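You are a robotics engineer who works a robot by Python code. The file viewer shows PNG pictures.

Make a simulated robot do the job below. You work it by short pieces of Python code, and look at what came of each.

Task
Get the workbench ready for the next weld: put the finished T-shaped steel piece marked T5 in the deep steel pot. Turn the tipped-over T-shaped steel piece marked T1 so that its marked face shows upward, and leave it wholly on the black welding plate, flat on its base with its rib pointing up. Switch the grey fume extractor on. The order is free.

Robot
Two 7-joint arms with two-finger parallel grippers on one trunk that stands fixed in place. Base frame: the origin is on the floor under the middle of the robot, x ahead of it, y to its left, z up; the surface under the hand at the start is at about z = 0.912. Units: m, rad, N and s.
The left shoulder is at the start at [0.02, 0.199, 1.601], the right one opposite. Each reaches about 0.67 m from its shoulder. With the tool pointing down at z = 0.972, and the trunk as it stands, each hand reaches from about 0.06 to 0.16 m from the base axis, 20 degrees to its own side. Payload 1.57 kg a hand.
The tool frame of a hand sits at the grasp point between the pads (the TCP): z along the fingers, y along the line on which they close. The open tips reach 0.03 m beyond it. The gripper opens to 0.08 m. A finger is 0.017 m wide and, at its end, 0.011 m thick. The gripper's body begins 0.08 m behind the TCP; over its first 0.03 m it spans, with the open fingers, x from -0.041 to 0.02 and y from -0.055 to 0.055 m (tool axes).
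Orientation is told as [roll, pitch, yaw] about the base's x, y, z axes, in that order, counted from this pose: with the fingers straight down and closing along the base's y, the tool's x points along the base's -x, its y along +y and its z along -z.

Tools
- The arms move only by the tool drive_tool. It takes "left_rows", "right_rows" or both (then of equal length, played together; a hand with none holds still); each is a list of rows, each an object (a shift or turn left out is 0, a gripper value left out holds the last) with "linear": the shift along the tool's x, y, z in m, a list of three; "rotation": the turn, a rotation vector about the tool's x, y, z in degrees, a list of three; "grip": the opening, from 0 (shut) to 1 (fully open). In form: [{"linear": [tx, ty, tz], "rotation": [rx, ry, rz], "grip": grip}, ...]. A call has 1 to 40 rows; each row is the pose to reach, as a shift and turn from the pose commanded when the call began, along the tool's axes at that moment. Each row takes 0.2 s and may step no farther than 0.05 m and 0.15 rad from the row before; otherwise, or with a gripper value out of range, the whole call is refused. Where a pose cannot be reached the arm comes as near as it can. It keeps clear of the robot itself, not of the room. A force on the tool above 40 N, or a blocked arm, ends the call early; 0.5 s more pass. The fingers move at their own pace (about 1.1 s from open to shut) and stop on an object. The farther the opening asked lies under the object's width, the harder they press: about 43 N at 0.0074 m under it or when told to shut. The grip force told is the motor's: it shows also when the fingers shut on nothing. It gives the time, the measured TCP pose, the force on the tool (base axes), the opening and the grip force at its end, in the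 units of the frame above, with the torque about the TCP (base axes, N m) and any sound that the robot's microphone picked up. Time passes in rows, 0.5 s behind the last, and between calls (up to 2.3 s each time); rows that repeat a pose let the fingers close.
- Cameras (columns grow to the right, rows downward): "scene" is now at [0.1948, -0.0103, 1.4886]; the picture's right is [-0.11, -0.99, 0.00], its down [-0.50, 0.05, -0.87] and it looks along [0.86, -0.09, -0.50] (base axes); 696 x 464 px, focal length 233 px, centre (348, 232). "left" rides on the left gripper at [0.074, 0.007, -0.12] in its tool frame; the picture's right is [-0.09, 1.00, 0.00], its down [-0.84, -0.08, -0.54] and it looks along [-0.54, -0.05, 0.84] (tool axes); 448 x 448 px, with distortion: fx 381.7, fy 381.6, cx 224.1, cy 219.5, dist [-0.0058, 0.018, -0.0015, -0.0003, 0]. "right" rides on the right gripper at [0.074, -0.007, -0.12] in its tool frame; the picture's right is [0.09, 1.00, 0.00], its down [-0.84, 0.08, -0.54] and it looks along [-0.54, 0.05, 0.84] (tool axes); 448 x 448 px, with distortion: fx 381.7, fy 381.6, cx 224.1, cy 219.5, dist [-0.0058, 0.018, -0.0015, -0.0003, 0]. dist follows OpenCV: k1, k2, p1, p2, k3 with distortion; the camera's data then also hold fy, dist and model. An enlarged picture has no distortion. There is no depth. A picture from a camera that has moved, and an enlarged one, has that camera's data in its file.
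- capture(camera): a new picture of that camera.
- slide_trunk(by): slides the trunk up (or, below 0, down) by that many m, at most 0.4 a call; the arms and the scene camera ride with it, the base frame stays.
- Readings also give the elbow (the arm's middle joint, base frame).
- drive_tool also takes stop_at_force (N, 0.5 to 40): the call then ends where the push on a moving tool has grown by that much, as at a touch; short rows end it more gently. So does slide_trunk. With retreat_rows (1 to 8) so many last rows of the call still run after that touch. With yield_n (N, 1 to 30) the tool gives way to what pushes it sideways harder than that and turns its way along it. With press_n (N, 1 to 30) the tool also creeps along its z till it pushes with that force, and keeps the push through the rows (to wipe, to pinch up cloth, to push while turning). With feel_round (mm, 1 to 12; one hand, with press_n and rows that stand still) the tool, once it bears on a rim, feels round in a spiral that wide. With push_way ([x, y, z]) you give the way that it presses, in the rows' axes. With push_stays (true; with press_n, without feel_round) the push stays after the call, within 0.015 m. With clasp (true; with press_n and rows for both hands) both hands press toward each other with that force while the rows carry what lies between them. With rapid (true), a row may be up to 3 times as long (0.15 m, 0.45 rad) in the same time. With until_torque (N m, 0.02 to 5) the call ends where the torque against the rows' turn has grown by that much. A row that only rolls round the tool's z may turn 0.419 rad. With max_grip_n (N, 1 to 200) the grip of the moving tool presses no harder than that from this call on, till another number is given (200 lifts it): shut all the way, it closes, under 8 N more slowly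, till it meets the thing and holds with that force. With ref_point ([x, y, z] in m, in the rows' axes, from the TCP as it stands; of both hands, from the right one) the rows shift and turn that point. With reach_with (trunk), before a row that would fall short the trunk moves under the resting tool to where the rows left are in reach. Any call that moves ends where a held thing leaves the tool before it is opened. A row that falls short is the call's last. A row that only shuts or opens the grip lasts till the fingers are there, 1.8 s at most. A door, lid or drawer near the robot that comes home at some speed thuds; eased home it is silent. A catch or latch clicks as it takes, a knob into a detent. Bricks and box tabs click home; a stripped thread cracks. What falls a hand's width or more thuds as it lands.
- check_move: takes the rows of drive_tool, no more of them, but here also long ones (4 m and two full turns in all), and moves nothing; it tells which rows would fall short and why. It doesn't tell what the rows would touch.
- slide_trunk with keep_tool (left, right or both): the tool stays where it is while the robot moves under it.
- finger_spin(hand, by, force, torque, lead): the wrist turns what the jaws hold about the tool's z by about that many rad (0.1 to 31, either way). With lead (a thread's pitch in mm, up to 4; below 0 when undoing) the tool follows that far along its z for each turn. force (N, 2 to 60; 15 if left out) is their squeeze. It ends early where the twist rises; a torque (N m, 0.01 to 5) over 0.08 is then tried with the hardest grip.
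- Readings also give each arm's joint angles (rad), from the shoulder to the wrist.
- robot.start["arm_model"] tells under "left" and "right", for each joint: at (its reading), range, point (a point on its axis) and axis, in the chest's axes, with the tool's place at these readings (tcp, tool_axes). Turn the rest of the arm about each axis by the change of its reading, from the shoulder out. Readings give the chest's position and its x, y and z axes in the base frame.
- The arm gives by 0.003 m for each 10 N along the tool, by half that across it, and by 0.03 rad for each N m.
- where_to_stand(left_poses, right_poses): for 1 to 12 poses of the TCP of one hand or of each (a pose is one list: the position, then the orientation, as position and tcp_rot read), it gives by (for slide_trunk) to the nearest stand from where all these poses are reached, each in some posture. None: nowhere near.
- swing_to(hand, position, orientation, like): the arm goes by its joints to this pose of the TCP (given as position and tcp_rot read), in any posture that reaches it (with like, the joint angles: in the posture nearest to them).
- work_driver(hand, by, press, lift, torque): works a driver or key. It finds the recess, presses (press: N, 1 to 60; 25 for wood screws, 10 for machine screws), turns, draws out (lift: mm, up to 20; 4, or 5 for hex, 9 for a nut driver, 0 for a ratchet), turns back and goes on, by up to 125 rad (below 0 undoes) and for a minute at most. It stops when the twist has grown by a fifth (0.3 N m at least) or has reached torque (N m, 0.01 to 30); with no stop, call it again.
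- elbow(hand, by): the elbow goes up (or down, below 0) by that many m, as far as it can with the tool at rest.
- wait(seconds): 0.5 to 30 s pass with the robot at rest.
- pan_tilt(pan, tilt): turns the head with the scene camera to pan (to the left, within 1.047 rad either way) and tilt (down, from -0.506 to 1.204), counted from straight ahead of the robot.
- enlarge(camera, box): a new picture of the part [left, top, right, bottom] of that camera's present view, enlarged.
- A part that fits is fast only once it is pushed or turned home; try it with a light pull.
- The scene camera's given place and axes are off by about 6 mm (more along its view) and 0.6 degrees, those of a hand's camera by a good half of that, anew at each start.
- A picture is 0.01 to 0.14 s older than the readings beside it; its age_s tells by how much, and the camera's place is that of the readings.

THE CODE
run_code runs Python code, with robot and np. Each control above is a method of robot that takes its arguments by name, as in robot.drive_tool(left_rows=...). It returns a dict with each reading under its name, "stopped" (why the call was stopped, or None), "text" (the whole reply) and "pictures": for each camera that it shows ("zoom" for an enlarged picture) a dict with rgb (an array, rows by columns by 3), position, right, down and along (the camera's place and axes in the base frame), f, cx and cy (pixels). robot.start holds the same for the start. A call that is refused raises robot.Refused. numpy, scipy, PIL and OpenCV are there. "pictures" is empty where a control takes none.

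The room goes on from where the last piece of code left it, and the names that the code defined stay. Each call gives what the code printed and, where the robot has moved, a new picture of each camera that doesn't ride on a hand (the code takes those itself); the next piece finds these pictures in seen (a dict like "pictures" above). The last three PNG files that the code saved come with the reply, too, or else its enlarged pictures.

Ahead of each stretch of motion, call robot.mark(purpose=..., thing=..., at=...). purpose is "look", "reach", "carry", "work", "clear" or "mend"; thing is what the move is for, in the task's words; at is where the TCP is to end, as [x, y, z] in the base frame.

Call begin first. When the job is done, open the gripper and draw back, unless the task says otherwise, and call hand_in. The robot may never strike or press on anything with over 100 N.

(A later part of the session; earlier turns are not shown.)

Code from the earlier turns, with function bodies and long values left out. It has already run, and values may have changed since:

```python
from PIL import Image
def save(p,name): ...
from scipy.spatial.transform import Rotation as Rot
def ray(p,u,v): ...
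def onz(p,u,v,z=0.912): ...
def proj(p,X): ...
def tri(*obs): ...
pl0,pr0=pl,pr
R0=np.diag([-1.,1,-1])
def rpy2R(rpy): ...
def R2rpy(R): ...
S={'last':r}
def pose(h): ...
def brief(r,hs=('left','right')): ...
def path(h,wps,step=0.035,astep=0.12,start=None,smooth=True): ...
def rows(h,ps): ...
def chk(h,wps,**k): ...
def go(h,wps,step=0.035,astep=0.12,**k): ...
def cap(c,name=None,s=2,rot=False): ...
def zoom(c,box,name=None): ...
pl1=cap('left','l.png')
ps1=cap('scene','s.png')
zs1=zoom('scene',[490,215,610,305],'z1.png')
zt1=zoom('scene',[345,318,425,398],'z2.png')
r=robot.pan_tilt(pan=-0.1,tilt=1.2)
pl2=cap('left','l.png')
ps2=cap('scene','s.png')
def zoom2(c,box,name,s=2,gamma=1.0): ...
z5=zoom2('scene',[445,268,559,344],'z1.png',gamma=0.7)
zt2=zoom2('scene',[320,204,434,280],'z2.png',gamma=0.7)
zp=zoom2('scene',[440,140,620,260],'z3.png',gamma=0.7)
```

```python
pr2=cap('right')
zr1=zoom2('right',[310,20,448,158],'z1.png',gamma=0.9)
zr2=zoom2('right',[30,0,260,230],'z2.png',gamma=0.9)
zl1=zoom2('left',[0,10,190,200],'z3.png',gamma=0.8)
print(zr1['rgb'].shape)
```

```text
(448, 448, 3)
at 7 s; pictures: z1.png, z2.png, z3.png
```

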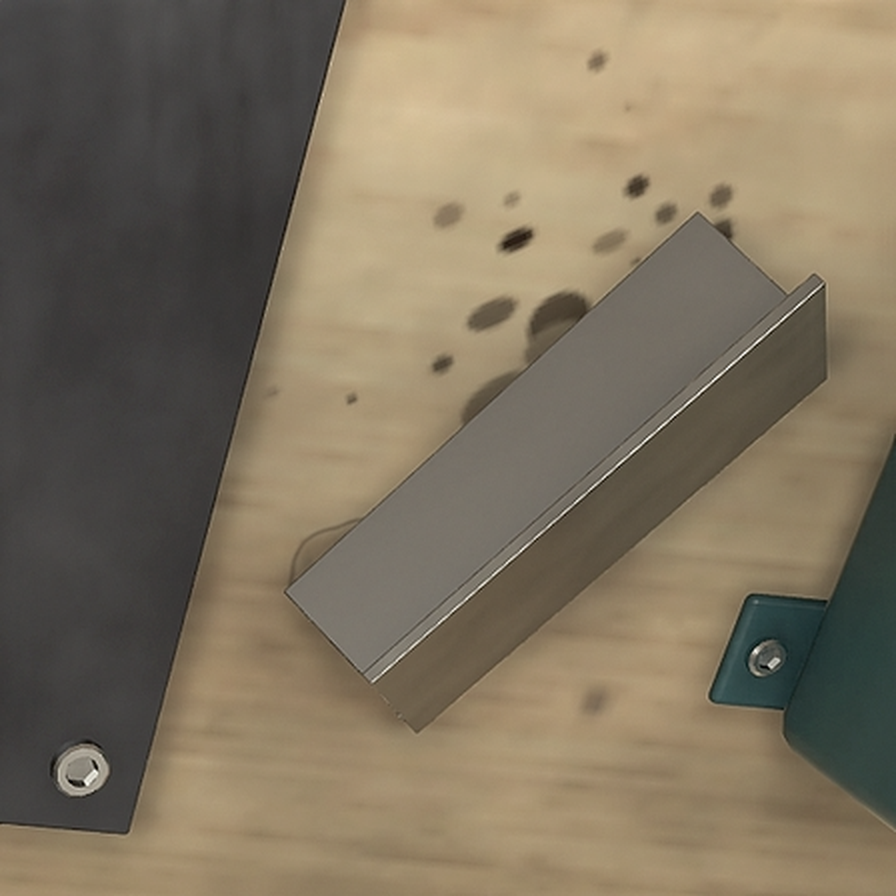

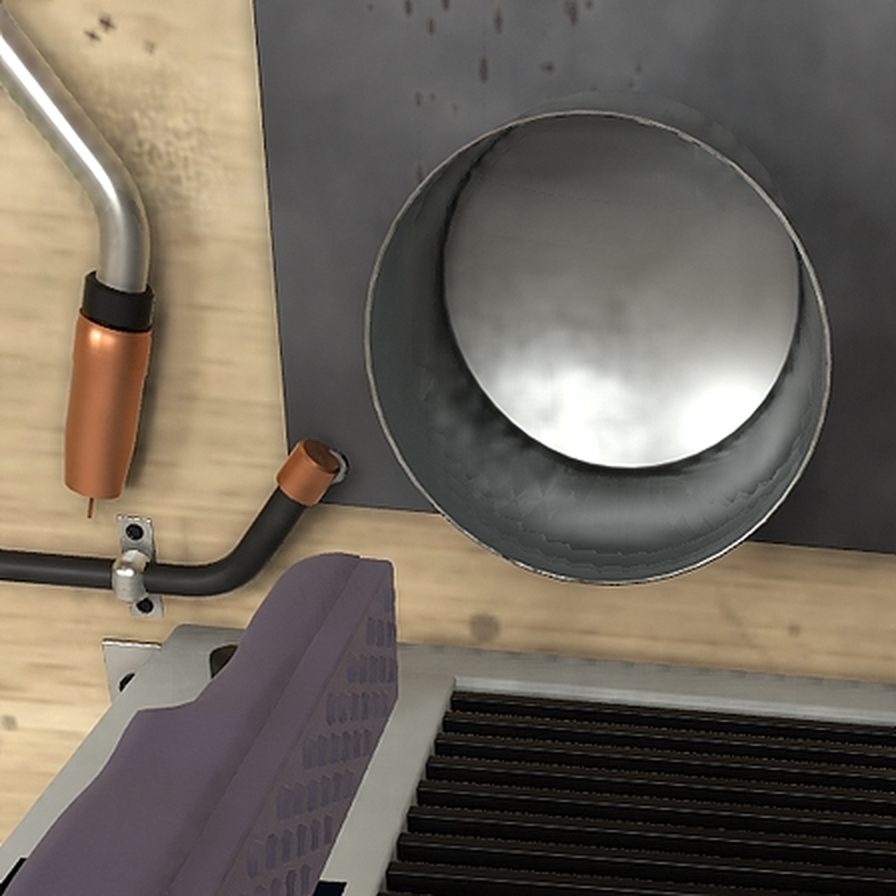

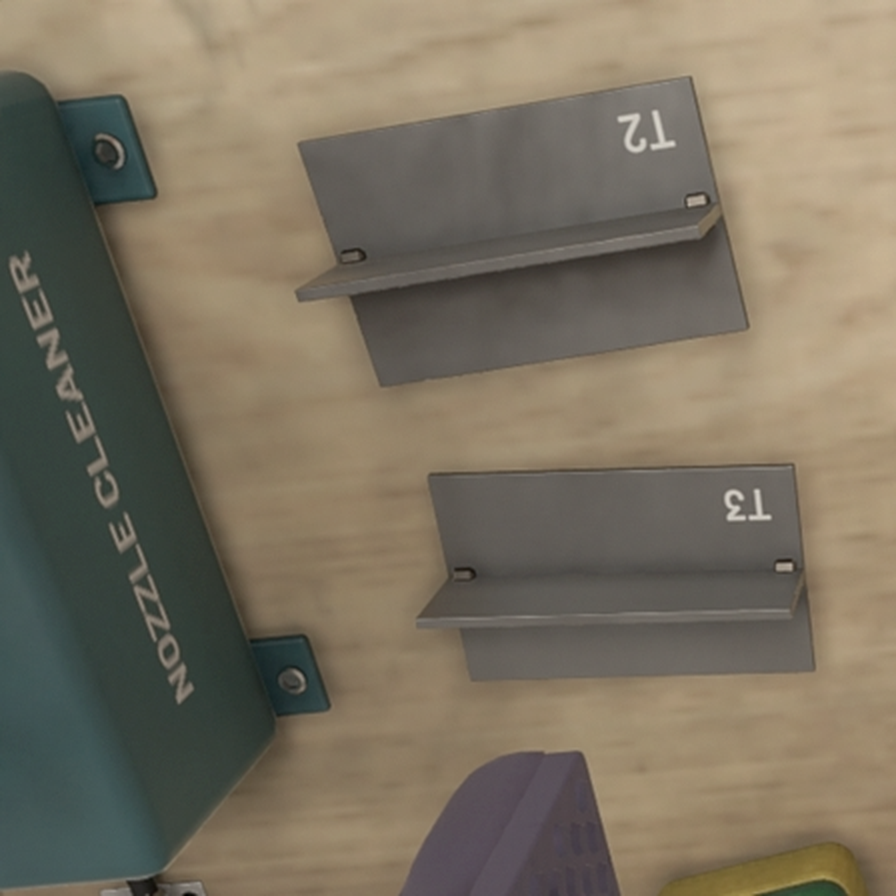

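```python
M={'A':((459,611),(827,378)),'B':((696,212),(417,733)),'C':((910,214),(372,682)),'D':((662,653),(824,282)),'E':((668,729),(698,211)),'F':((899,318),(285,592)),
's1':((826,672),(516,239)),'s2':((842,551),(442,363)),'s3':((829,838),(597,61)),'s4':((734,741),(637,186)),'s5':((524,274),(595,700)),'s6':((915,503),(351,399)),'screw':((1058,104),(82,770)),'pc':((972,57),(129,833)),'bs':((388,345),(768,659))}
P={}
for k,(a,b) in M.items():
    P[k],e=tri((zt2,a[0]/2,a[1]/2),(zr1,b[0]/2,b[1]/2)); print(k,P[k],e)
for a,b in ('AB','DC','EF','AD','BC','AE','BF','DE','CF'): print(a,b,np.linalg.norm(P[a]-P[b]))
M2={'c1':((739,390),(134,532)),'c2':((708,318),(145,606)),'spot':((357,354),(484,628)),'wire':((811,391),(90,517)),'sp2':((913,832),(107,22))}
for k,(a,b) in M2.items():
    print(k,tri((zp,a[0]/2,a[1]/2),(zr2,b[0]/2,b[1]/2)))
print('T3 base',[onz(zl1,u/2,v/2,0.915) for u,v in ((429,475),(794,465),(815,670),(471,681))])
print('T5 base',[onz(z5,u/2,v/2,0.923) for u,v in ((426,175),(746,156),(923,741),(580,764))])
for z in (0.953,0.958,0.963): print('T5 rib',[onz(z5,u/2,v/2,z) for u,v in ((693,136),(877,758))])
print('plate',[onz(ps2,u/2,v/2,0.92) for u,v in ((799,417),(855,694),(1150,659))])
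```

```text
A [ 0.3032 -0.0433  0.9057] [0.001, 0.001]
B [ 0.3829 -0.1011  0.9032] [0.0008, 0.0008]
C [ 0.3592 -0.1326  0.9481] [0.001, 0.001]
D [ 0.2799 -0.0747  0.9496] [0.0011, 0.0011]
E [ 0.276  -0.08    0.9056] [0.0014, 0.0014]
F [ 0.3555 -0.1381  0.9038] [0.0009, 0.0009]
s1 [ 0.2846 -0.1121  0.903 ] [0.0014, 0.0014]
s2 [ 0.3084 -0.1191  0.9027] [0.0013, 0.0013]
s3 [ 0.2528 -0.1074  0.9036] [0.0014, 0.0014]
s4 [ 0.273  -0.0924  0.9037] [0.0013, 0.0013]
s5 [ 0.3729 -0.0647  0.9022] [0.0011, 0.0011]
s6 [ 0.3169 -0.135   0.9022] [0.0012, 0.0012]
screw [ 0.3936 -0.1749  0.9158] [0.001, 0.001]
pc [ 0.4076 -0.1605  0.9126] [0.0007, 0.0007]
bs [ 0.3582 -0.0352  0.9091] [0.0006, 0.0006]
A B 0.0984234027043247
D C 0.0982413596478703
E F 0.09842926988034319
A D 0.05882154703245367
B C 0.05976363550375315
A E 0.045713563218506136
B F 0.04607338573595258
D E 0.044458614863596535
C F 0.04476150223567659
c1 (array([ 0.434 , -0.5383,  0.8923]), [0.0015, 0.0015])
c2 (array([ 0.4628, -0.5376,  0.8935]), [0.0014, 0.0014])
spot (array([ 0.4597, -0.4094,  0.8946]), [0.0017, 0.0017])
wire (array([ 0.4233, -0.547 ,  0.9078]), [0.0015, 0.0015])
sp2 (array([ 0.2687, -0.5194,  0.9047]), [0.0042, 0.0042])
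T3 base [array([0.3078, 0.1595, 0.915 ]), array([0.3143, 0.2569, 0.915 ]), array([0.3724, 0.2528, 0.915 ]), array([0.3666, 0.1548, 0.915 ])]
T5 base [array([ 0.2099, -0.2987,  0.923 ]), array([ 0.2075, -0.3565,  0.923 ]), array([ 0.1111, -0.3526,  0.923 ]), array([ 0.1133, -0.2948,  0.923 ])]
T5 rib [array([ 0.2087, -0.3282,  0.953 ]), array([ 0.1121, -0.3242,  0.953 ])]
T5 rib [array([ 0.2082, -0.3249,  0.958 ]), array([ 0.1126, -0.3209,  0.958 ])]
T5 rib [array([ 0.2076, -0.3215,  0.963 ]), array([ 0.1131, -0.3176,  0.963 ])]
plate [array([ 0.4053, -0.1581,  0.92  ]), array([ 0.0967, -0.1584,  0.92  ]), array([ 0.0982, -0.4644,  0.92  ])]
at 7 s; pictures: none, as the robot has not moved
```

```python
zs3=zoom2('scene',[200,225,335,315],'z1.png',gamma=0.8)
zk=zoom2('scene',[495,125,585,185],'z2.png',gamma=0.6)
zs4=zoom2('scene',[300,120,450,220],'z3.png',gamma=0.8)
```

```text
at 7 s; pictures: z1.png, z2.png, z3.png
```

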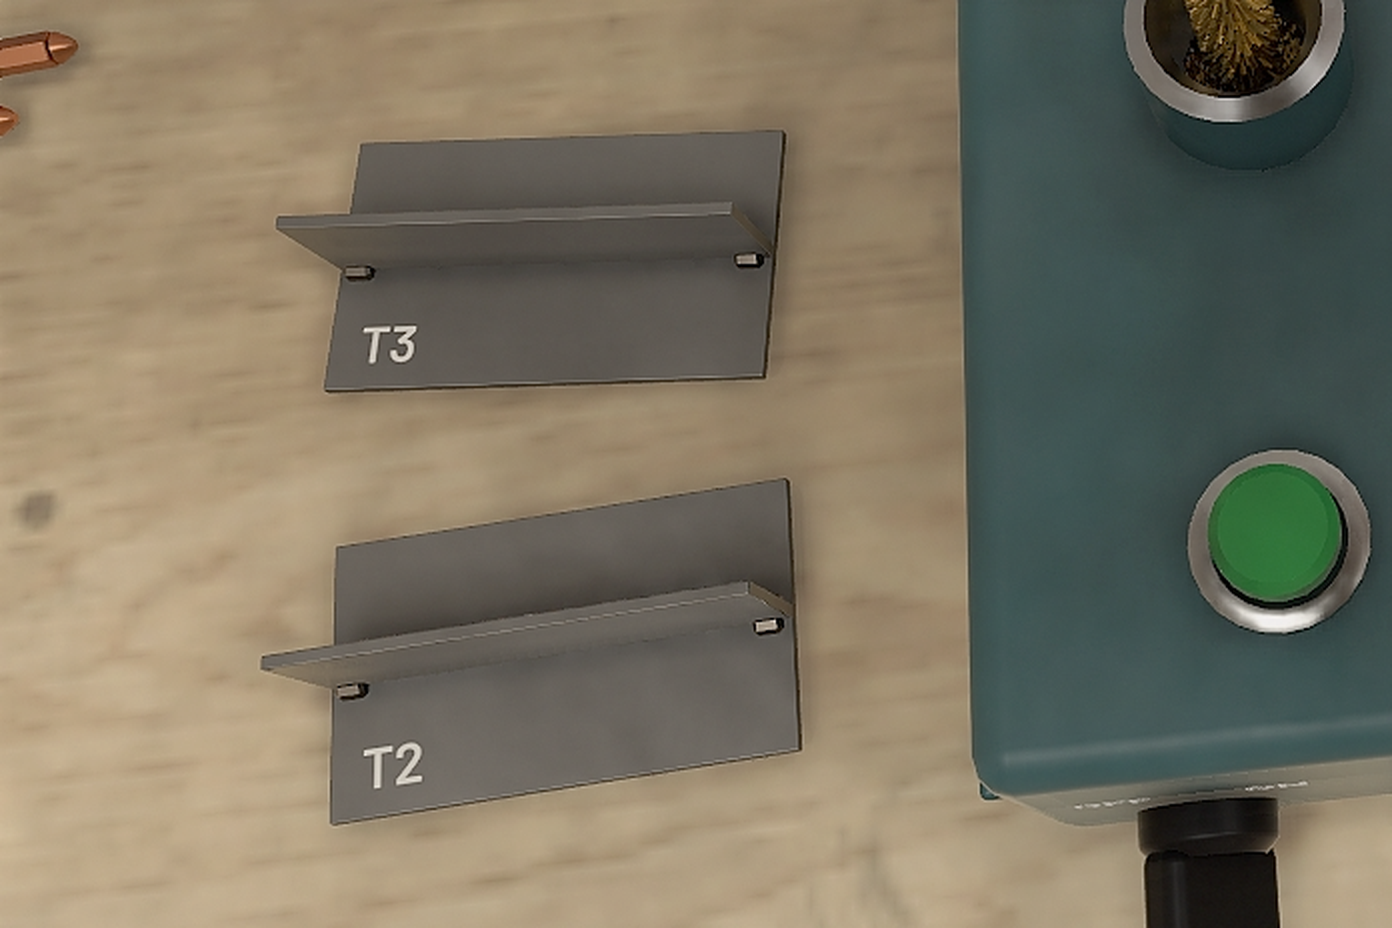

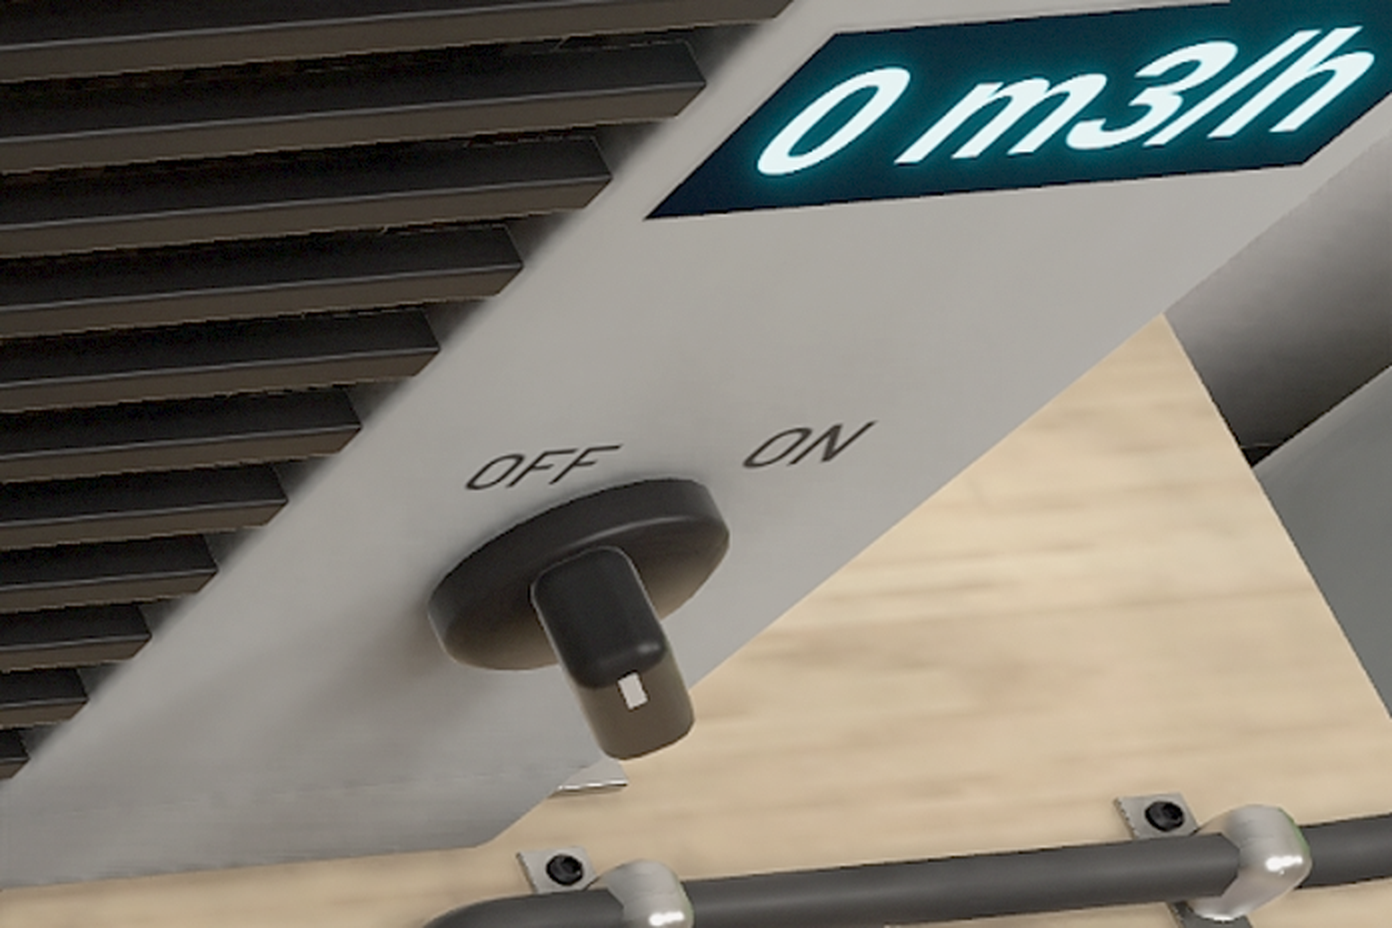

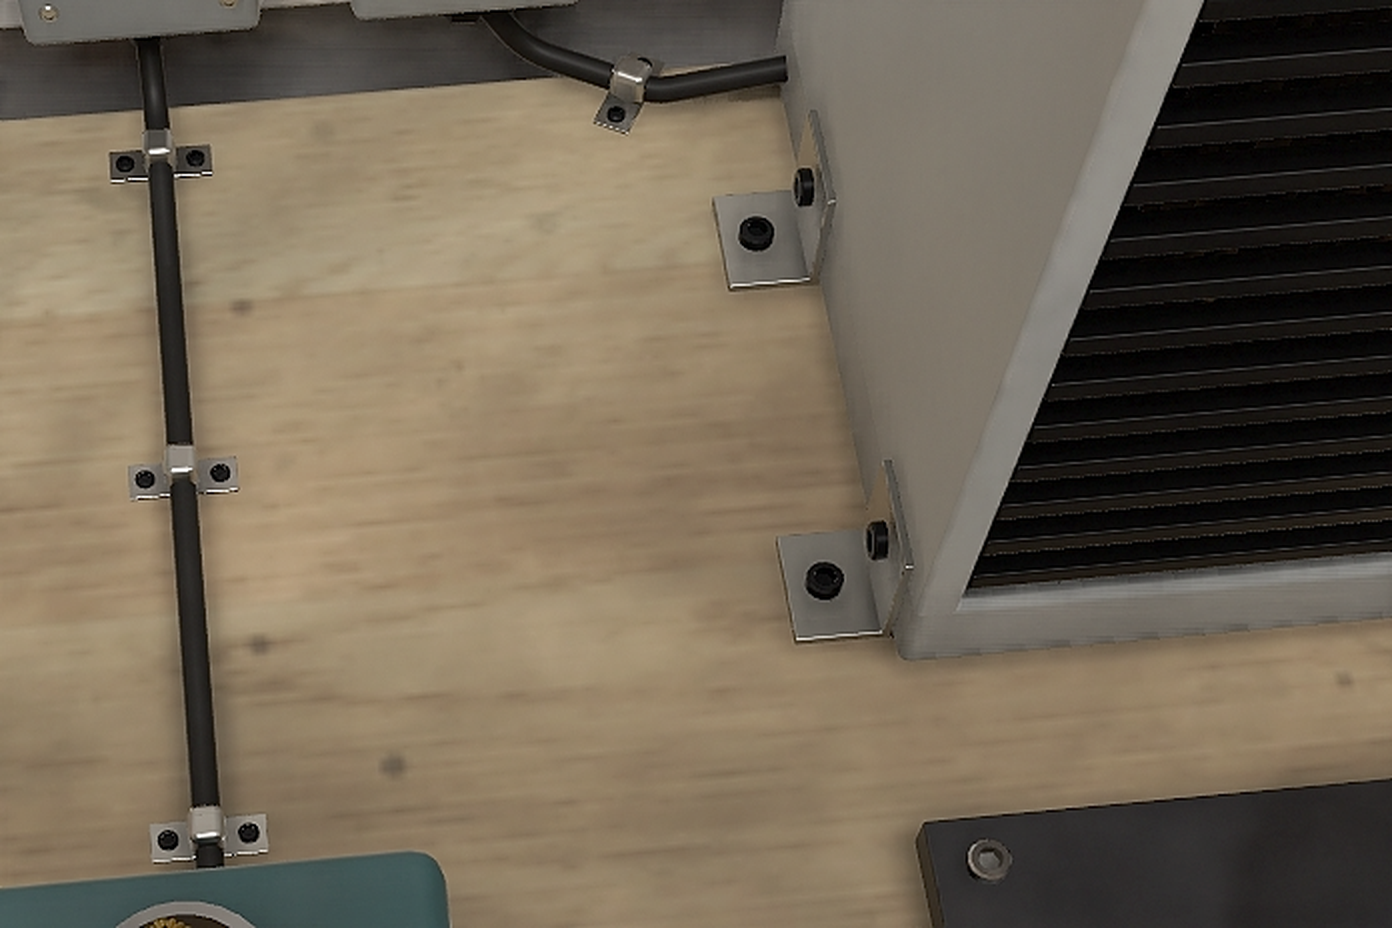

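```python
from scipy.optimize import least_squares
for p in (ps1,ps2,zs1,zt1,z5,zt2,zp,zs3,zk,zs4): p['cam']='scene'
for p in (pl0,pl1,pl2,zl1): p['cam']='left'
for p in (pr0,pr2,zr1,zr2): p['cam']='right'
OBS={}
def add(k,*obs):
    OBS.setdefault(k,[]).extend([(p,u/2,v/2) for p,u,v in obs])
for k,(a,b) in M.items(): add(k,(zt2,*a),(zr1,*b))
for k,(a,b) in M2.items():
    if k!='sp2': add(k,(zp,*a),(zr2,*b))
add('A',(pl0,420,192),(pl1,331,212),(zt1,450,611)); add('B',(pl0,353,310),(pl1,271,329),(zt1,698,152)); add('C',(pl0,295,308),(pl1,205,327),(zt1,914,180))
add('E',(pl0,360,158),(pl1,271,177),(zt1,675,774)); add('F',(zt1,906,282)); add('D',(zt1,668,692))
add('screw',(pl0,254,341),(pl1,172,358),(zs4,988,858),(zt1,1058,54)); add('s5',(pl0,401,293),(pl1,317,311),(zt1,522,214)); add('bs',(pl0,440,273))
add('t2a',(zs3,332,822),(zl1,692,77),(pl1,784,22)); add('t2b',(zs3,799,749),(zl1,299,143),(pl0,713,28),(pl1,616,49)); add('t2c',(zs3,786,479),(zl1,381,386),(pl0,710,129),(pl1,618,150)); add('t2d',(zs3,337,547),(zl1,748,327),(pl0,868,106),(pl1,777,126))
add('t3a',(zs3,325,389),(zl1,794,465),(pl0,864,164),(pl1,775,184)); add('t3b',(zs3,764,375),(zl1,429,475),(pl0,715,168),(pl1,626,187)); add('t3c',(zs3,783,130),(zl1,471,681),(pl0,702,254),(pl1,618,273)); add('t3d',(zs3,361,143),(zl1,815,670),(pl0,843,251),(pl1,760,269))
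add('t3r1',(zs3,276,222),(zl1,794,614)); add('t3r2',(zs3,731,208),(zl1,417,623)); add('t2r1',(zs3,261,663),(zl1,700,232)); add('t2r2',(zs3,748,588),(zl1,298,295))
add('s7',(zs3,36,510),(pl2,431,174),(pl1,878,141)); add('s8',(zs4,393,766),(pl0,470,376),(pl1,394,393)); add('s9',(zs4,1344,679),(zr2,794,630))
add('b1',(zs4,825,578),(pl0,316,440)); add('b2',(zs4,757,231),(pl0,342,557),(pl1,275,574))
TABLE=['s1','s2','s3','s4','s5','s6','s7','s8','s9','spot']
CAL={c:np.zeros(6) for c in ('scene','left','right')}
def fix(p,cal=None):
    c=(cal or CAL)[p['cam']]
    A=np.stack([p['right'],p['down'],p['along']],1); U,_,Vt=np.linalg.svd(A); A=U@Vt
    q=dict(p); q['position']=np.array(p['position'])+A@c[:3]; A=A@Rot.from_rotvec(c[3:]).as_matrix()
    q['right'],q['down'],q['along']=A.T; return q
def BA(zsig=0.002,verbose=True):
    keys=list(OBS); X0=[tri(*[(fix(p),u,v) for p,u,v in OBS[k]])[0] for k in keys]
    cams=['scene','left','right']
    pics={}
    for i,k in enumerate(keys):
        for p,u,v in OBS[k]: pics.setdefault(id(p),[p,[],[]]); pics[id(p)][1].append(i); pics[id(p)][2].append((u,v))
    def res(x):
        cal={c:x[6*i:6*i+6] for i,c in enumerate(cams)}; zt=x[18]; X=x[19:].reshape(-1,3); out=[]
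        for p,ii,uv in pics.values():
            sig=np.hypot(0.5,p['f']*0.0006)
            out.append(((proj(fix(p,cal),X[ii])-np.array(uv))/sig).ravel())
        out.append(cal['scene']/np.array([.004,.004,.006,.007,.007,.007]))
        for c in cams[1:]: out.append(cal[c]/np.array([.002,.002,.003,.004,.004,.004]))
        out.append([(zt-0.912)/zsig]); out.append([(X[keys.index(k),2]-zt)/0.0003 for k in TABLE])
        return np.concatenate(out)
    x0=np.concatenate([CAL[c] for c in cams]+[[0.912]]+X0)
    s=least_squares(res,x0,loss='soft_l1',x_scale=0.01)
    for i,c in enumerate(cams): CAL[c]=s.x[6*i:6*i+6]
    PP=dict(zip(keys,s.x[19:].reshape(-1,3)))
    if verbose: print('rms',np.sqrt(np.mean(s.fun**2)),'max',np.abs(s.fun).max(),'zt',s.x[18],CAL)
    return PP
P=BA(0.02); P=BA()
for k in P: print(k,P[k])
for a,b in ('AB','DC','EF','AD','BC','AE','BF','DE','CF'): print(a,b,np.linalg.norm(P[a]-P[b]))
```

```text
rms 0.6269277110843022 max 2.77041832741003 zt 0.9008444990388147 {'scene': array([-0.003 , -0.0007, -0.0068, -0.0001,  0.0022,  0.0046]), 'left': array([-0.0001, -0.0017, -0.0011,  0.0002,  0.0017,  0.0066]), 'right': array([-0.0006,  0.0003,  0.0002, -0.0032,  0.0001,  0.0015])}
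rms 0.6915195911860801 max 4.491908843745895 zt 0.9030161823125082 {'scene': array([-0.0021, -0.0007, -0.0073,  0.001 ,  0.0009,  0.0047]), 'left': array([-0.0004, -0.0012, -0.0017, -0.0002,  0.002 ,  0.0066]), 'right': array([-0.0002,  0.0005, -0.0001, -0.004 ,  0.0009,  0.0016])}
A [ 0.305  -0.0415  0.9046]
B [ 0.3846 -0.1005  0.9046]
C [ 0.3607 -0.1322  0.9494]
D [ 0.2814 -0.0734  0.949 ]
E [ 0.2775 -0.0785  0.9045]
F [ 0.357  -0.1376  0.9049]
s1 [ 0.2859 -0.1112  0.903 ]
s2 [ 0.3098 -0.1184  0.903 ]
s3 [ 0.254  -0.1063  0.903 ]
s4 [ 0.2744 -0.0912  0.9031]
s5 [ 0.3749 -0.0636  0.903 ]
s6 [ 0.3182 -0.1344  0.903 ]
screw [ 0.3948 -0.1748  0.9183]
pc [ 0.4088 -0.1604  0.915 ]
bs [ 0.3606 -0.0338  0.9089]
c1 [ 0.4304 -0.5339  0.9026]
c2 [ 0.4587 -0.5331  0.9041]
spot [ 0.4573 -0.4076  0.903 ]
wire [ 0.4196 -0.5421  0.9184]
t2a [0.2196 0.2482 0.9019]
t2b [0.2244 0.1482 0.9027]
t2c [0.2837 0.1511 0.9037]
t2d [0.2788 0.2509 0.9033]
t3a [0.3159 0.2563 0.9025]
t3b [0.3086 0.1567 0.9028]
t3c [0.3676 0.1523 0.9045]
t3d [0.375  0.2521 0.9039]
t3r1 [0.346  0.2548 0.9346]
t3r2 [0.3381 0.1544 0.9358]
t2r1 [0.2493 0.2495 0.9354]
t2r2 [0.2539 0.1498 0.9354]
s7 [0.2945 0.3188 0.903 ]
s8 [ 0.4478 -0.0189  0.903 ]
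s9 [ 0.4471 -0.2915  0.903 ]
b1 [ 0.494  -0.1491  0.906 ]
b2 [ 0.6068 -0.145   0.9221]
A B 0.09903072029557707
D C 0.09880590191861043
E F 0.09903026460771325
A D 0.05953188241006899
B C 0.05984163370896251
A E 0.04608907698792785
B F 0.046142413741484874
D E 0.04489953133730341
C F 0.04495653561036099
at 7 s; pictures: none, as the robot has not moved
```

```python
import inspect
def BA(zsig=0.001,verbose=True):
    keys=list(OBS); X0=[tri(*[(fix(p),u,v) for p,u,v in OBS[k]])[0] for k in keys]
    cams=['scene','left','right']
    pics={}
    for i,k in enumerate(keys):
        for p,u,v in OBS[k]: pics.setdefault(id(p),[p,[],[]]); pics[id(p)][1].append(i); pics[id(p)][2].append((u,v))
    def res(x):
        cal={c:x[6*i:6*i+6] for i,c in enumerate(cams)}; zt=x[18]; X=x[19:].reshape(-1,3); out=[]
        for p,ii,uv in pics.values():
            sig=np.hypot(0.5,p['f']*0.0006)
            out.append(((proj(fix(p,cal),X[ii])-np.array(uv))/sig).ravel())
        out.append(cal['scene']/np.array([.004,.004,.006,.007,.007,.007]))
        for c in cams[1:]: out.append(cal[c]/np.array([.002,.002,.003,.004,.004,.004]))
        out.append([(zt-0.900)/zsig]); out.append([(X[keys.index(k),2]-zt)/0.0003 for k in TABLE])
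        return np.concatenate(out)
    x0=np.concatenate([CAL[c] for c in cams]+[[0.9]]+X0)
    s=least_squares(res,x0,loss='soft_l1',x_scale=0.01)
    for i,c in enumerate(cams): CAL[c]=s.x[6*i:6*i+6]
    PP=dict(zip(keys,s.x[19:].reshape(-1,3)))
    if verbose: print('rms',np.sqrt(np.mean(s.fun**2)),'max',np.abs(s.fun).max(),'zt',s.x[18],CAL)
    return PP
OBS.pop('b2')
P=BA()
for k in 'ABCDEF': print(k,P[k])
print(P['pc'],P['t3r1'],P['t2r1'],P['t2a'])
for a,b in ('AB','DC','EF','AD','BC','AE','BF','DE','CF'): print(a,b,np.linalg.norm(P[a]-P[b]))
f5=fix(z5)
b5=np.array([onz(f5,u/2,v/2,0.915) for u,v in ((426,175),(746,156),(923,741),(580,764))]); print('T5 base',b5,b5.mean(0))
for z in (0.944,0.946,0.948): print('T5 rib',[onz(f5,u/2,v/2,z) for u,v in ((693,136),(877,758))])
print('plate',[onz(fix(ps2),u/2,v/2,0.912) for u,v in ((799,417),(855,694),(1150,659))])
# pot rim
rs=[(490,372),(400,390),(335,445),(311,530),(330,620),(380,695),(450,752),(540,791),(620,799),(700,783),(765,730),(794,630),(770,535),(700,452),(615,397)]
rr=[(590,111),(490,134),(410,199),(367,340),(395,452),(460,532),(540,575),(620,583),(700,565),(770,512),(815,440),(829,360),(805,250),(740,167),(670,126)]
def fr(x):
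    return [np.linalg.norm(onz(p,u/2,v/2,x[2])[:2]-x[:2])-x[3] for p,l in ((fix(zp),rs),(fix(zr2),rr)) for u,v in l]
s=least_squares(fr,[0.33,-0.36,1.0,0.06]); print('rim',s.x,np.abs(s.fun).max()); POT=s.x
rs=[(320,533),(370,537),(430,562),(490,605),(535,660),(555,720),(553,770)]
rr=[(445,270),(458,345),(500,415),(560,455),(625,467),(700,452),(760,402),(795,320),(470,185)]
s=least_squares(fr,[0.33,-0.36,0.92,0.06]); print('floor',s.x,np.abs(s.fun).max())
print('extractor front foot',onz(fix(zs4),910/2,659/2,0.9),onz(fix(zp),660/2,307/2,0.9),onz(fix(zp),0/2,366/2,0.9))
```

```text
rms 0.6325657694076233 max 2.8400469940112822 zt 0.9001850398403269 {'scene': array([-0.0034, -0.0006, -0.0067, -0.0003,  0.0027,  0.0045]), 'left': array([ 0.    , -0.0018, -0.0009,  0.0007,  0.0015,  0.0067]), 'right': array([-0.0007,  0.0003,  0.0002, -0.0029, -0.0002,  0.0014])}
A [ 0.305  -0.0414  0.9017]
B [ 0.3848 -0.1007  0.9017]
C [ 0.3609 -0.1324  0.9467]
D [ 0.2813 -0.0733  0.9463]
E [ 0.2774 -0.0785  0.9017]
F [ 0.3572 -0.1378  0.9021]
[ 0.4092 -0.1607  0.9121] [0.3455 0.255  0.9333] [0.2488 0.2498 0.9343] [0.2191 0.2485 0.9007]
A B 0.09941265902517638
D C 0.0991954008261657
E F 0.09942849356033095
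A D 0.05971266317497691
B C 0.060072180670846964
A E 0.04625889650610983
B F 0.046325249116029255
D E 0.04508039252473375
C F 0.045132143319455725
T5 base [[ 0.2081 -0.3044  0.915 ]
 [ 0.2053 -0.3638  0.915 ]
 [ 0.1061 -0.3593  0.915 ]
 [ 0.1087 -0.2999  0.915 ]] [ 0.157  -0.3318  0.915 ]
T5 rib [array([ 0.2069, -0.3359,  0.944 ]), array([ 0.1072, -0.3313,  0.944 ])]
T5 rib [array([ 0.2067, -0.3346,  0.946 ]), array([ 0.1074, -0.33  ,  0.946 ])]
T5 rib [array([ 0.2065, -0.3332,  0.948 ]), array([ 0.1076, -0.3287,  0.948 ])]
plate [array([ 0.4097, -0.1606,  0.912 ]), array([ 0.0923, -0.1593,  0.912 ]), array([ 0.0923, -0.4743,  0.912 ])]
rim [ 0.3284 -0.3614  1.0029  0.0634] 0.0007202847587373246
floor [ 0.3288 -0.3619  0.9138  0.0572] 0.0011710727503795454
extractor front foot [ 0.4672 -0.17    0.9   ] [ 0.466  -0.5216  0.9   ] [ 0.4667 -0.2841  0.9   ]
at 7 s; pictures: none, as the robot has not moved
```

```python
def onx(p,u,v,x):
    o,d=ray(p,u,v); return o+d*(x-o[0])/d[0]
fk=fix(zk)
for n,(u,v) in dict(OFF=(540,467),ON=(806,445),dl=(645,219),dr=(1305,163),dtl=(833,35),foot=(485,846)).items(): print(n,onx(fk,u/2,v/2,0.4665))
back=[(430,600),(445,572),(480,541),(530,511),(590,488),(650,478),(690,480),(712,492)]
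front=[(450,655),(480,667),(520,669),(680,606),(712,573),(728,540)]
B=np.array([onx(fk,u/2,v/2,0.466) for u,v in back])
def fr(x): return [np.linalg.norm(b[1:]-x[:2])-x[2] for b in B]+[np.linalg.norm(onx(fk,u/2,v/2,x[3])[1:]-x[:2])-x[2] for u,v in front]
s=least_squares(fr,[-0.48,0.97,0.02,0.46]); print(s.x,np.abs(s.fun).max())
for x in (0.445,0.44,0.435,0.43): print(x,[onx(fk,u/2,v/2,x) for u,v in ((638,712),(626,673),(651,752),(592,722),(681,700))])
print('disp tri',tri((fk,645/2,219/2),(fix(zs1),276,214)),tri((fk,632/2,690/2),(fix(zs1),312,357)))
f2=fix(ps2)
for n,(u,v) in dict(topR=(1283,175),topL=(868,208)).items(): print(n,onx(f2,u/2,v/2,0.4665))
print('hood',tri((f2,884/2,158/2),(fix(ps1),879/2,421/2)),tri((f2,1216/2,135/2),(fix(pr2),162/2,656/2)))
print('torch',[onz(f2,u/2,v/2,0.92) for u,v in ((1092,385),(1103,455),(1175,510),(1290,590))])
print('box',[onz(f2,u/2,v/2,0.98) for u,v in ((587,432),(694,425),(712,590),(590,600))], tri((f2,648/2,553/2),(fix(pl0),546/2,103/2),(fix(pl1),431/2,130/2)))
print('edge',[onz(f2,u/2,v/2,0.9) for u,v in ((560,756),(1240,675))])
```

```text
OFF [ 0.4665 -0.4531  1.0081]
ON [ 0.4665 -0.4942  1.0078]
dl [ 0.4665 -0.4278  1.0609]
dr [ 0.4665 -0.5201  1.0609]
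dtl [ 0.4665 -0.4275  1.0925]
foot [ 0.4665 -0.5256  0.8987]
[-0.4729  0.9869  0.0174  0.4569] 0.0007846595360832785
0.445 [array([ 0.445 , -0.4867,  0.9731]), array([ 0.445 , -0.4759,  0.9844]), array([ 0.445 , -0.4983,  0.961 ]), array([ 0.445 , -0.4806,  0.9714]), array([ 0.445 , -0.4918,  0.9754])]
0.44 [array([ 0.44  , -0.4783,  0.9812]), array([ 0.44  , -0.4677,  0.9923]), array([ 0.44  , -0.4897,  0.9693]), array([ 0.44  , -0.4723,  0.9795]), array([ 0.44  , -0.4833,  0.9835])]
0.435 [array([ 0.435 , -0.4699,  0.9893]), array([ 0.435 , -0.4595,  1.0002]), array([ 0.435 , -0.4812,  0.9776]), array([ 0.435 , -0.4641,  0.9877]), array([ 0.435 , -0.4748,  0.9915])]
0.43 [array([ 0.43  , -0.4616,  0.9974]), array([ 0.43  , -0.4514,  1.0081]), array([ 0.43  , -0.4726,  0.9859]), array([ 0.43  , -0.4558,  0.9958]), array([ 0.43  , -0.4664,  0.9996])]
disp tri (array([ 0.4694, -0.4317,  1.0574]), [0.0, 0.0]) (array([ 0.4345, -0.4633,  0.9963]), [0.0001, 0.0001])
topR [ 0.4665 -0.5252  1.1671]
topL [ 0.4665 -0.174   1.1664]
hood (array([ 0.4658, -0.1708,  1.2083]), [0.0, 0.0]) (array([ 0.465 , -0.4214,  1.2078]), [0.0, 0.0])
torch [array([ 0.4118, -0.5407,  0.92  ]), array([ 0.317 , -0.5141,  0.92  ]), array([ 0.2423, -0.5681,  0.92  ]), array([ 0.1435, -0.6499,  0.92  ])]
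box [array([0.3832, 0.0927, 0.98  ]), array([ 0.3795, -0.024 ,  0.98  ]), array([ 0.2031, -0.0231,  0.98  ]), array([0.2061, 0.0935, 0.98  ])] (array([0.2403, 0.0346, 1.0001]), [0.001, 0.0006, 0.0007])
edge [array([0.067 , 0.1435, 0.9   ]), array([ 0.0659, -0.5728,  0.9   ])]
at 7 s; pictures: none, as the robot has not moved
```

```python
AM=robot.start['arm_model']
def FK(h,q,zs):
    m=AM[h]; Rm=np.eye(3); t=np.zeros(3); pts=[]
    for i in range(7):
        a=np.array(m['axis'][i]); a=a/np.linalg.norm(a); p=np.array(m['point'][i]); pts.append(Rm@p+t)
        Ri=Rot.from_rotvec(a*(q[i]-m['at'][i])).as_matrix(); t=Rm@(p-Ri@p)+t; Rm=Rm@Ri
    o=np.array([-0.0003,0.0007,zs])
    return Rm@np.array(m['tcp'])+t+o, Rm@np.array(m['tool_axes']).T, np.array(pts)+o
print(FK('left',S['last']['left_joint angles'],1.601)[:2])
for q4 in (0.035,0.3,0.6,1,2,2.5):
    pts=FK('right',[0,0,0,q4,0,0,0],0)[2]; print(q4,np.linalg.norm(pts[5]-pts[1]))
def frame(z,y):
    z=np.array(z,float); z/=np.linalg.norm(z); y=np.array(y,float); y-=z*(y@z); y/=np.linalg.norm(y); return np.stack([np.cross(y,z),y,z],1)
KN=np.array([0.446,-0.4735,0.986])
def knob_pose(phi,lam,depth=0.022,flip=False):
    # phi: pointer angle (deg, -45 OFF, +45 ON), lam: lean from the knob's axis
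    ph,l=np.radians([phi,lam]); b=np.array([0,-np.sin(ph),np.cos(ph)]); n=np.array([0,np.cos(ph),np.sin(ph)])
    d=np.array([np.cos(l),0,0])-np.sin(l)*b
    return KN-depth*d, frame(d,-n if flip else n)
def pl_(p,Rm): return list(map(float,p))+list(map(float,R2rpy(Rm)))
for ph,l in ((-45,60),(0,45),(0,60),(30,40),(45,20),(45,30),(45,40)):
    print(ph,l,robot.where_to_stand(right_poses=[pl_(*knob_pose(ph,l))])['text'])
print(robot.where_to_stand(right_poses=[pl_([0.157,-0.332,0.958],R0),pl_([0.3285,-0.3615,0.96],R0)])['text'])
for t in ([0.0,0.0,1.0],[0.0,-0.05,1.05],[0.05,0,1.05],[0.1,0,1.05],[-0.1,-0.05,1.02]):
    print(t); print(robot.check_move(right_rows=rows('right',[(np.array([0.15,-0.25,1.05]),R0,None),(np.array(t),R0,None)]))['text'])
```

```text
(array([0.2495, 0.3318, 1.2729]), array([[-1.    ,  0.0008,  0.0006],
       [ 0.0008,  1.    ,  0.0004],
       [-0.0006,  0.0004, -1.    ]]))
0.035 0.4608566538428354
0.3 0.4626752633880898
0.6 0.45496527017024957
1 0.4288818184896445
2 0.2930005197770971
2.5 0.19551085326843054
-45 60 by: -0.4
0 45 by: -0.4
0 60 by: -0.4
30 40 by: -0.5
45 20 by: -0.5
45 30 by: -0.5
45 40 by: None
by: -0.3
[0.0, 0.0, 1.0]
every row is in reach
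[0.0, -0.05, 1.05]
every row is in reach
[0.05, 0, 1.05]
every row is in reach
[0.1, 0, 1.05]
every row is in reach
[-0.1, -0.05, 1.02]
every row is in reach
at 7 s; pictures: scene
```

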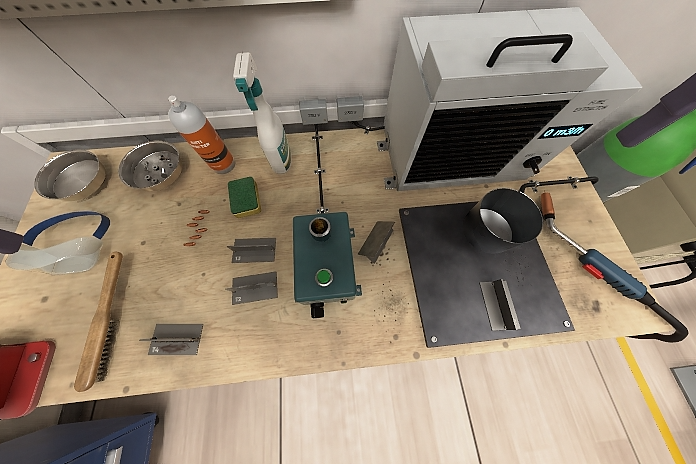

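```python
robot.mark(purpose='reach',thing='T-shaped steel piece marked T5',at=[0.157,-0.332,0.958])
r=robot.slide_trunk(by=-0.21); S['last']=r; brief(r)
yaw5=np.arctan2(-0.0045,0.0993)
R5=rpy2R([0,0,yaw5])
c=chk('right',[([0.2,-0.33,1.075],R5,0.5),([0.157,-0.332,1.02],R5,0.4),([0.157,-0.332,0.958],R5),([0.157,-0.332,1.07],R5),([0.3285,-0.3615,1.07],R5),([0.3285,-0.3615,0.96],R5)])
```

```text
t 9.7 stopped None
left [0.2492, 0.3315, 1.0631] [0.0, -0.001, -0.001] F [0.6, -0.5, -0.1] M [-0.01, -0.02, 0.0] w 0.08 gf 0.0 q [0.757, 1.417, -1.206, 2.014, 1.265, -1.227, 0.627] el [0.0661, 0.4336, 1.3542]
right [0.2873, -0.3227, 1.0895] [0.0, 0.0, 0.0] F [-0.9, 0.6, -0.2] M [-0.01, 0.02, -0.01] w 0.08 gf 0.0 q [0.4, 1.15, -0.536, 1.911, 1.175, -1.609, 0.524] el [0.0845, -0.4108, 1.2977]
['chest position: [-0.0006, 0.0002, 1.3935]', 'head pan, tilt: [-0.099, 1.201]']
20 rows: every row is in reach
at 10 s; pictures: scene
```

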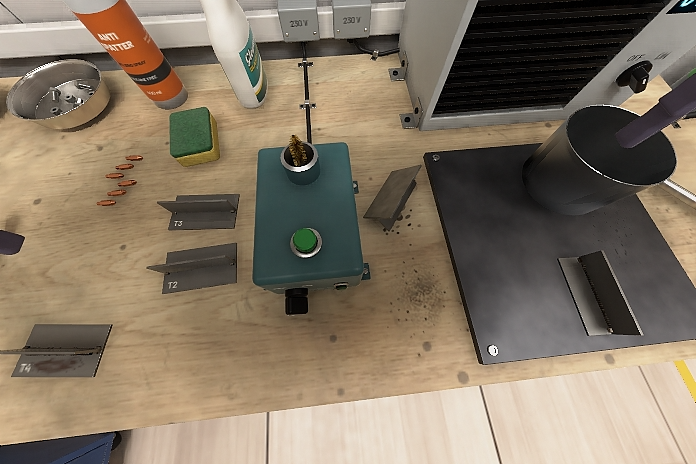

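```python
def Z(c,box,name,gamma=0.8):
    p=zoom2(c,box,name,gamma=gamma); p['cam']=c; return p
def C(c,name=None):
    p=cap(c,name); p['cam']=c; return p
pr3=C('right','r.png'); ps3=C('scene')
zk3=Z('scene',[570,30,696,114],'z1.png',0.6)
zt3=Z('scene',[320,140,476,244],'z2.png')
```

```text
at 10 s; pictures: r.png, z1.png, z2.png
```

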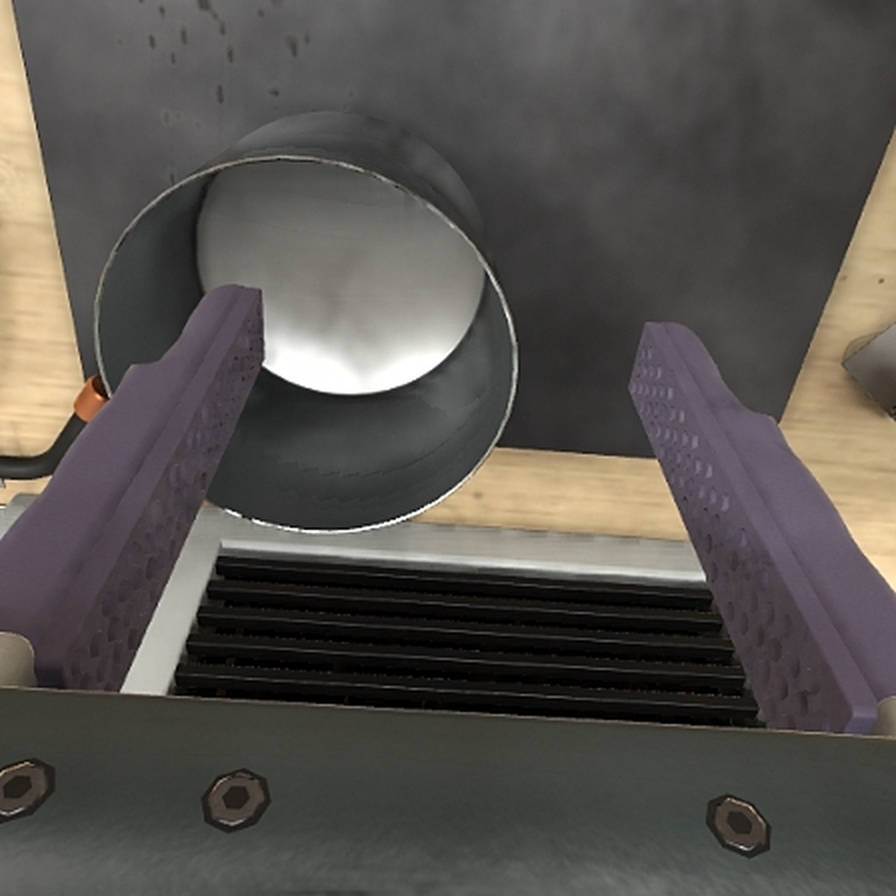

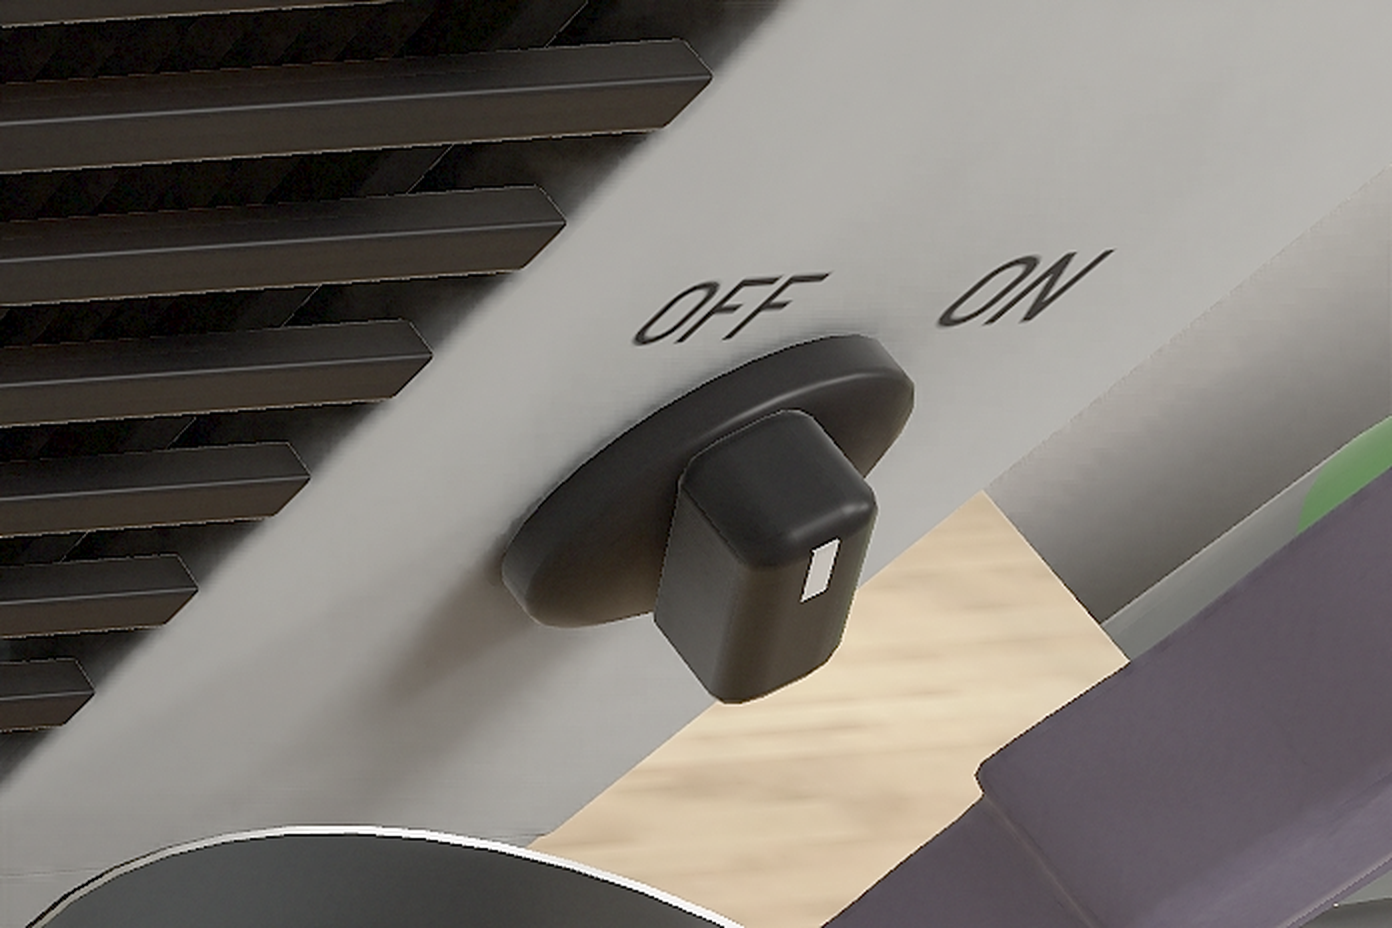

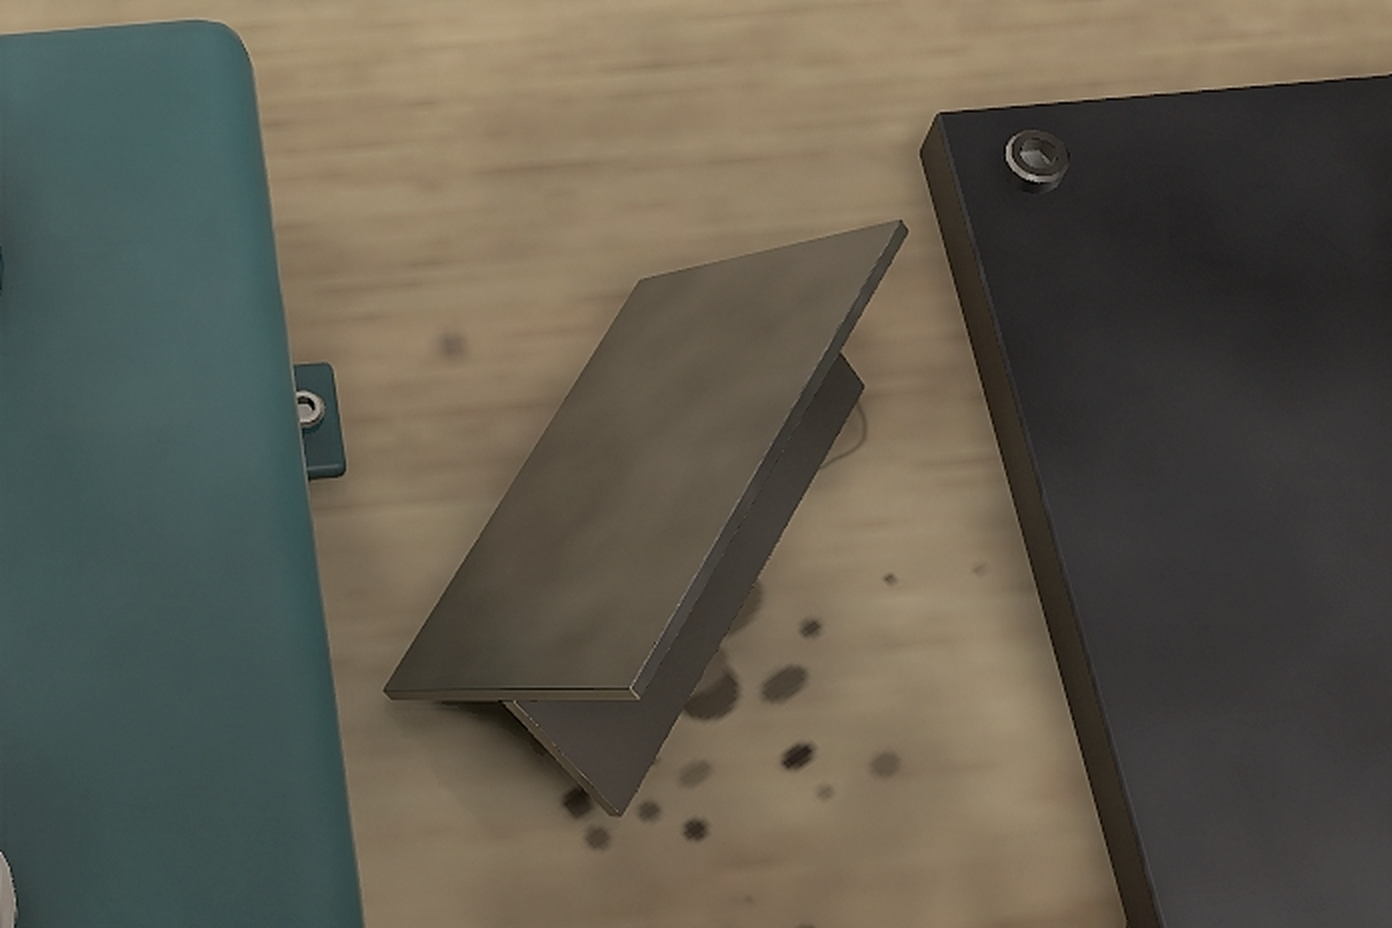

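```python
for k,uv in dict(A=(384,690),B=(639,281),C=(901,220),D=(632,689),E=(622,812),F=(864,386),s1=(797,755),s2=(811,627),s4=(695,829),s5=(452,345),s6=(890,578),screw=(1037,155),pc=(940,114)).items(): add(k,(zt3,*uv))
add('kmark',(zk3,821,570),(zk,632,690)); add('kN',(zk3,1110,251),(zk,872,422)); add('kF',(zk3,829,273),(zk,621,446)); add('s6',(pr3,853,280)); add('s9',(pr3,477,494)); add('tcorner',(zk3,984,490),(zk,1163,313))
P=BA()
for k in list('ABCDEF')+['kmark','kN','kF','tcorner']: print(k,P[k])
rs=[(490,372),(400,390),(335,445),(311,530),(330,620),(380,695),(450,752),(540,791),(620,799),(700,783),(765,730),(794,630),(770,535),(700,452),(615,397)]
rr=[(590,111),(490,134),(410,199),(367,340),(395,452),(460,532),(540,575),(620,583),(700,565),(770,512),(815,440),(829,360),(805,250),(740,167),(670,126)]
r3=[(285,157),(200,173),(130,227),(96,320),(240,514),(330,531),(420,511),(490,452),(516,360),(490,270),(430,204),(360,169)]
def fr(x):
    return [np.linalg.norm(onz(p,u/2,v/2,x[2])[:2]-x[:2])-x[3] for p,l in ((fix(zp),rs),(fix(zr2),rr),(fix(pr3),r3)) for u,v in l]
s=least_squares(fr,[0.33,-0.36,1.0,0.06]); print('rim',s.x,np.abs(s.fun).max()); POT=s.x
r=go('right',[([0.2,-0.33,1.075],R5,0.5),([0.157,-0.332,1.02],R5,0.4)])
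pr4=C('right','r.png')
```

```text
rms 1.476862919953402 max 22.800704273826398 zt 0.8995696315462561 {'scene': array([-0.0028,  0.    , -0.0068,  0.0026,  0.0053,  0.0039]), 'left': array([-0.001 , -0.0017, -0.0006, -0.0008, -0.0002,  0.0059]), 'right': array([ 0.0001,  0.0027, -0.0023, -0.0015, -0.0076, -0.0011])}
A [ 0.3062 -0.0436  0.9009]
B [ 0.3863 -0.1031  0.9007]
C [ 0.362  -0.1347  0.9464]
D [ 0.2821 -0.0754  0.946 ]
E [ 0.2785 -0.0809  0.9016]
F [ 0.3584 -0.1404  0.9015]
kmark [ 0.4348 -0.4655  0.9982]
kN [ 0.4648 -0.4996  1.0169]
kF [ 0.4649 -0.4617  1.0164]
tcorner [ 0.5687 -0.7017  0.9005]
rim [ 0.3293 -0.364   1.0035  0.0638] 0.0009712004706664557
t 11.2 stopped None
right [0.157, -0.3325, 1.0178] [0.004, 0.0, -0.046] F [-0.1, 0.7, 0.1] M [0.01, 0.02, -0.01] w 0.0318 gf 0.0 q [-0.18, 1.62, -0.717, 2.218, 0.965, -0.859, 0.909] el [0.0374, -0.4405, 1.3856]
["right joints allow a turn about the tool's z of: [2.094, -4.014]", 'chest position: [-0.0006, 0.0002, 1.3935]', 'head pan, tilt: [-0.099, 1.201]']
at 11 s; pictures: scene, r.png
```

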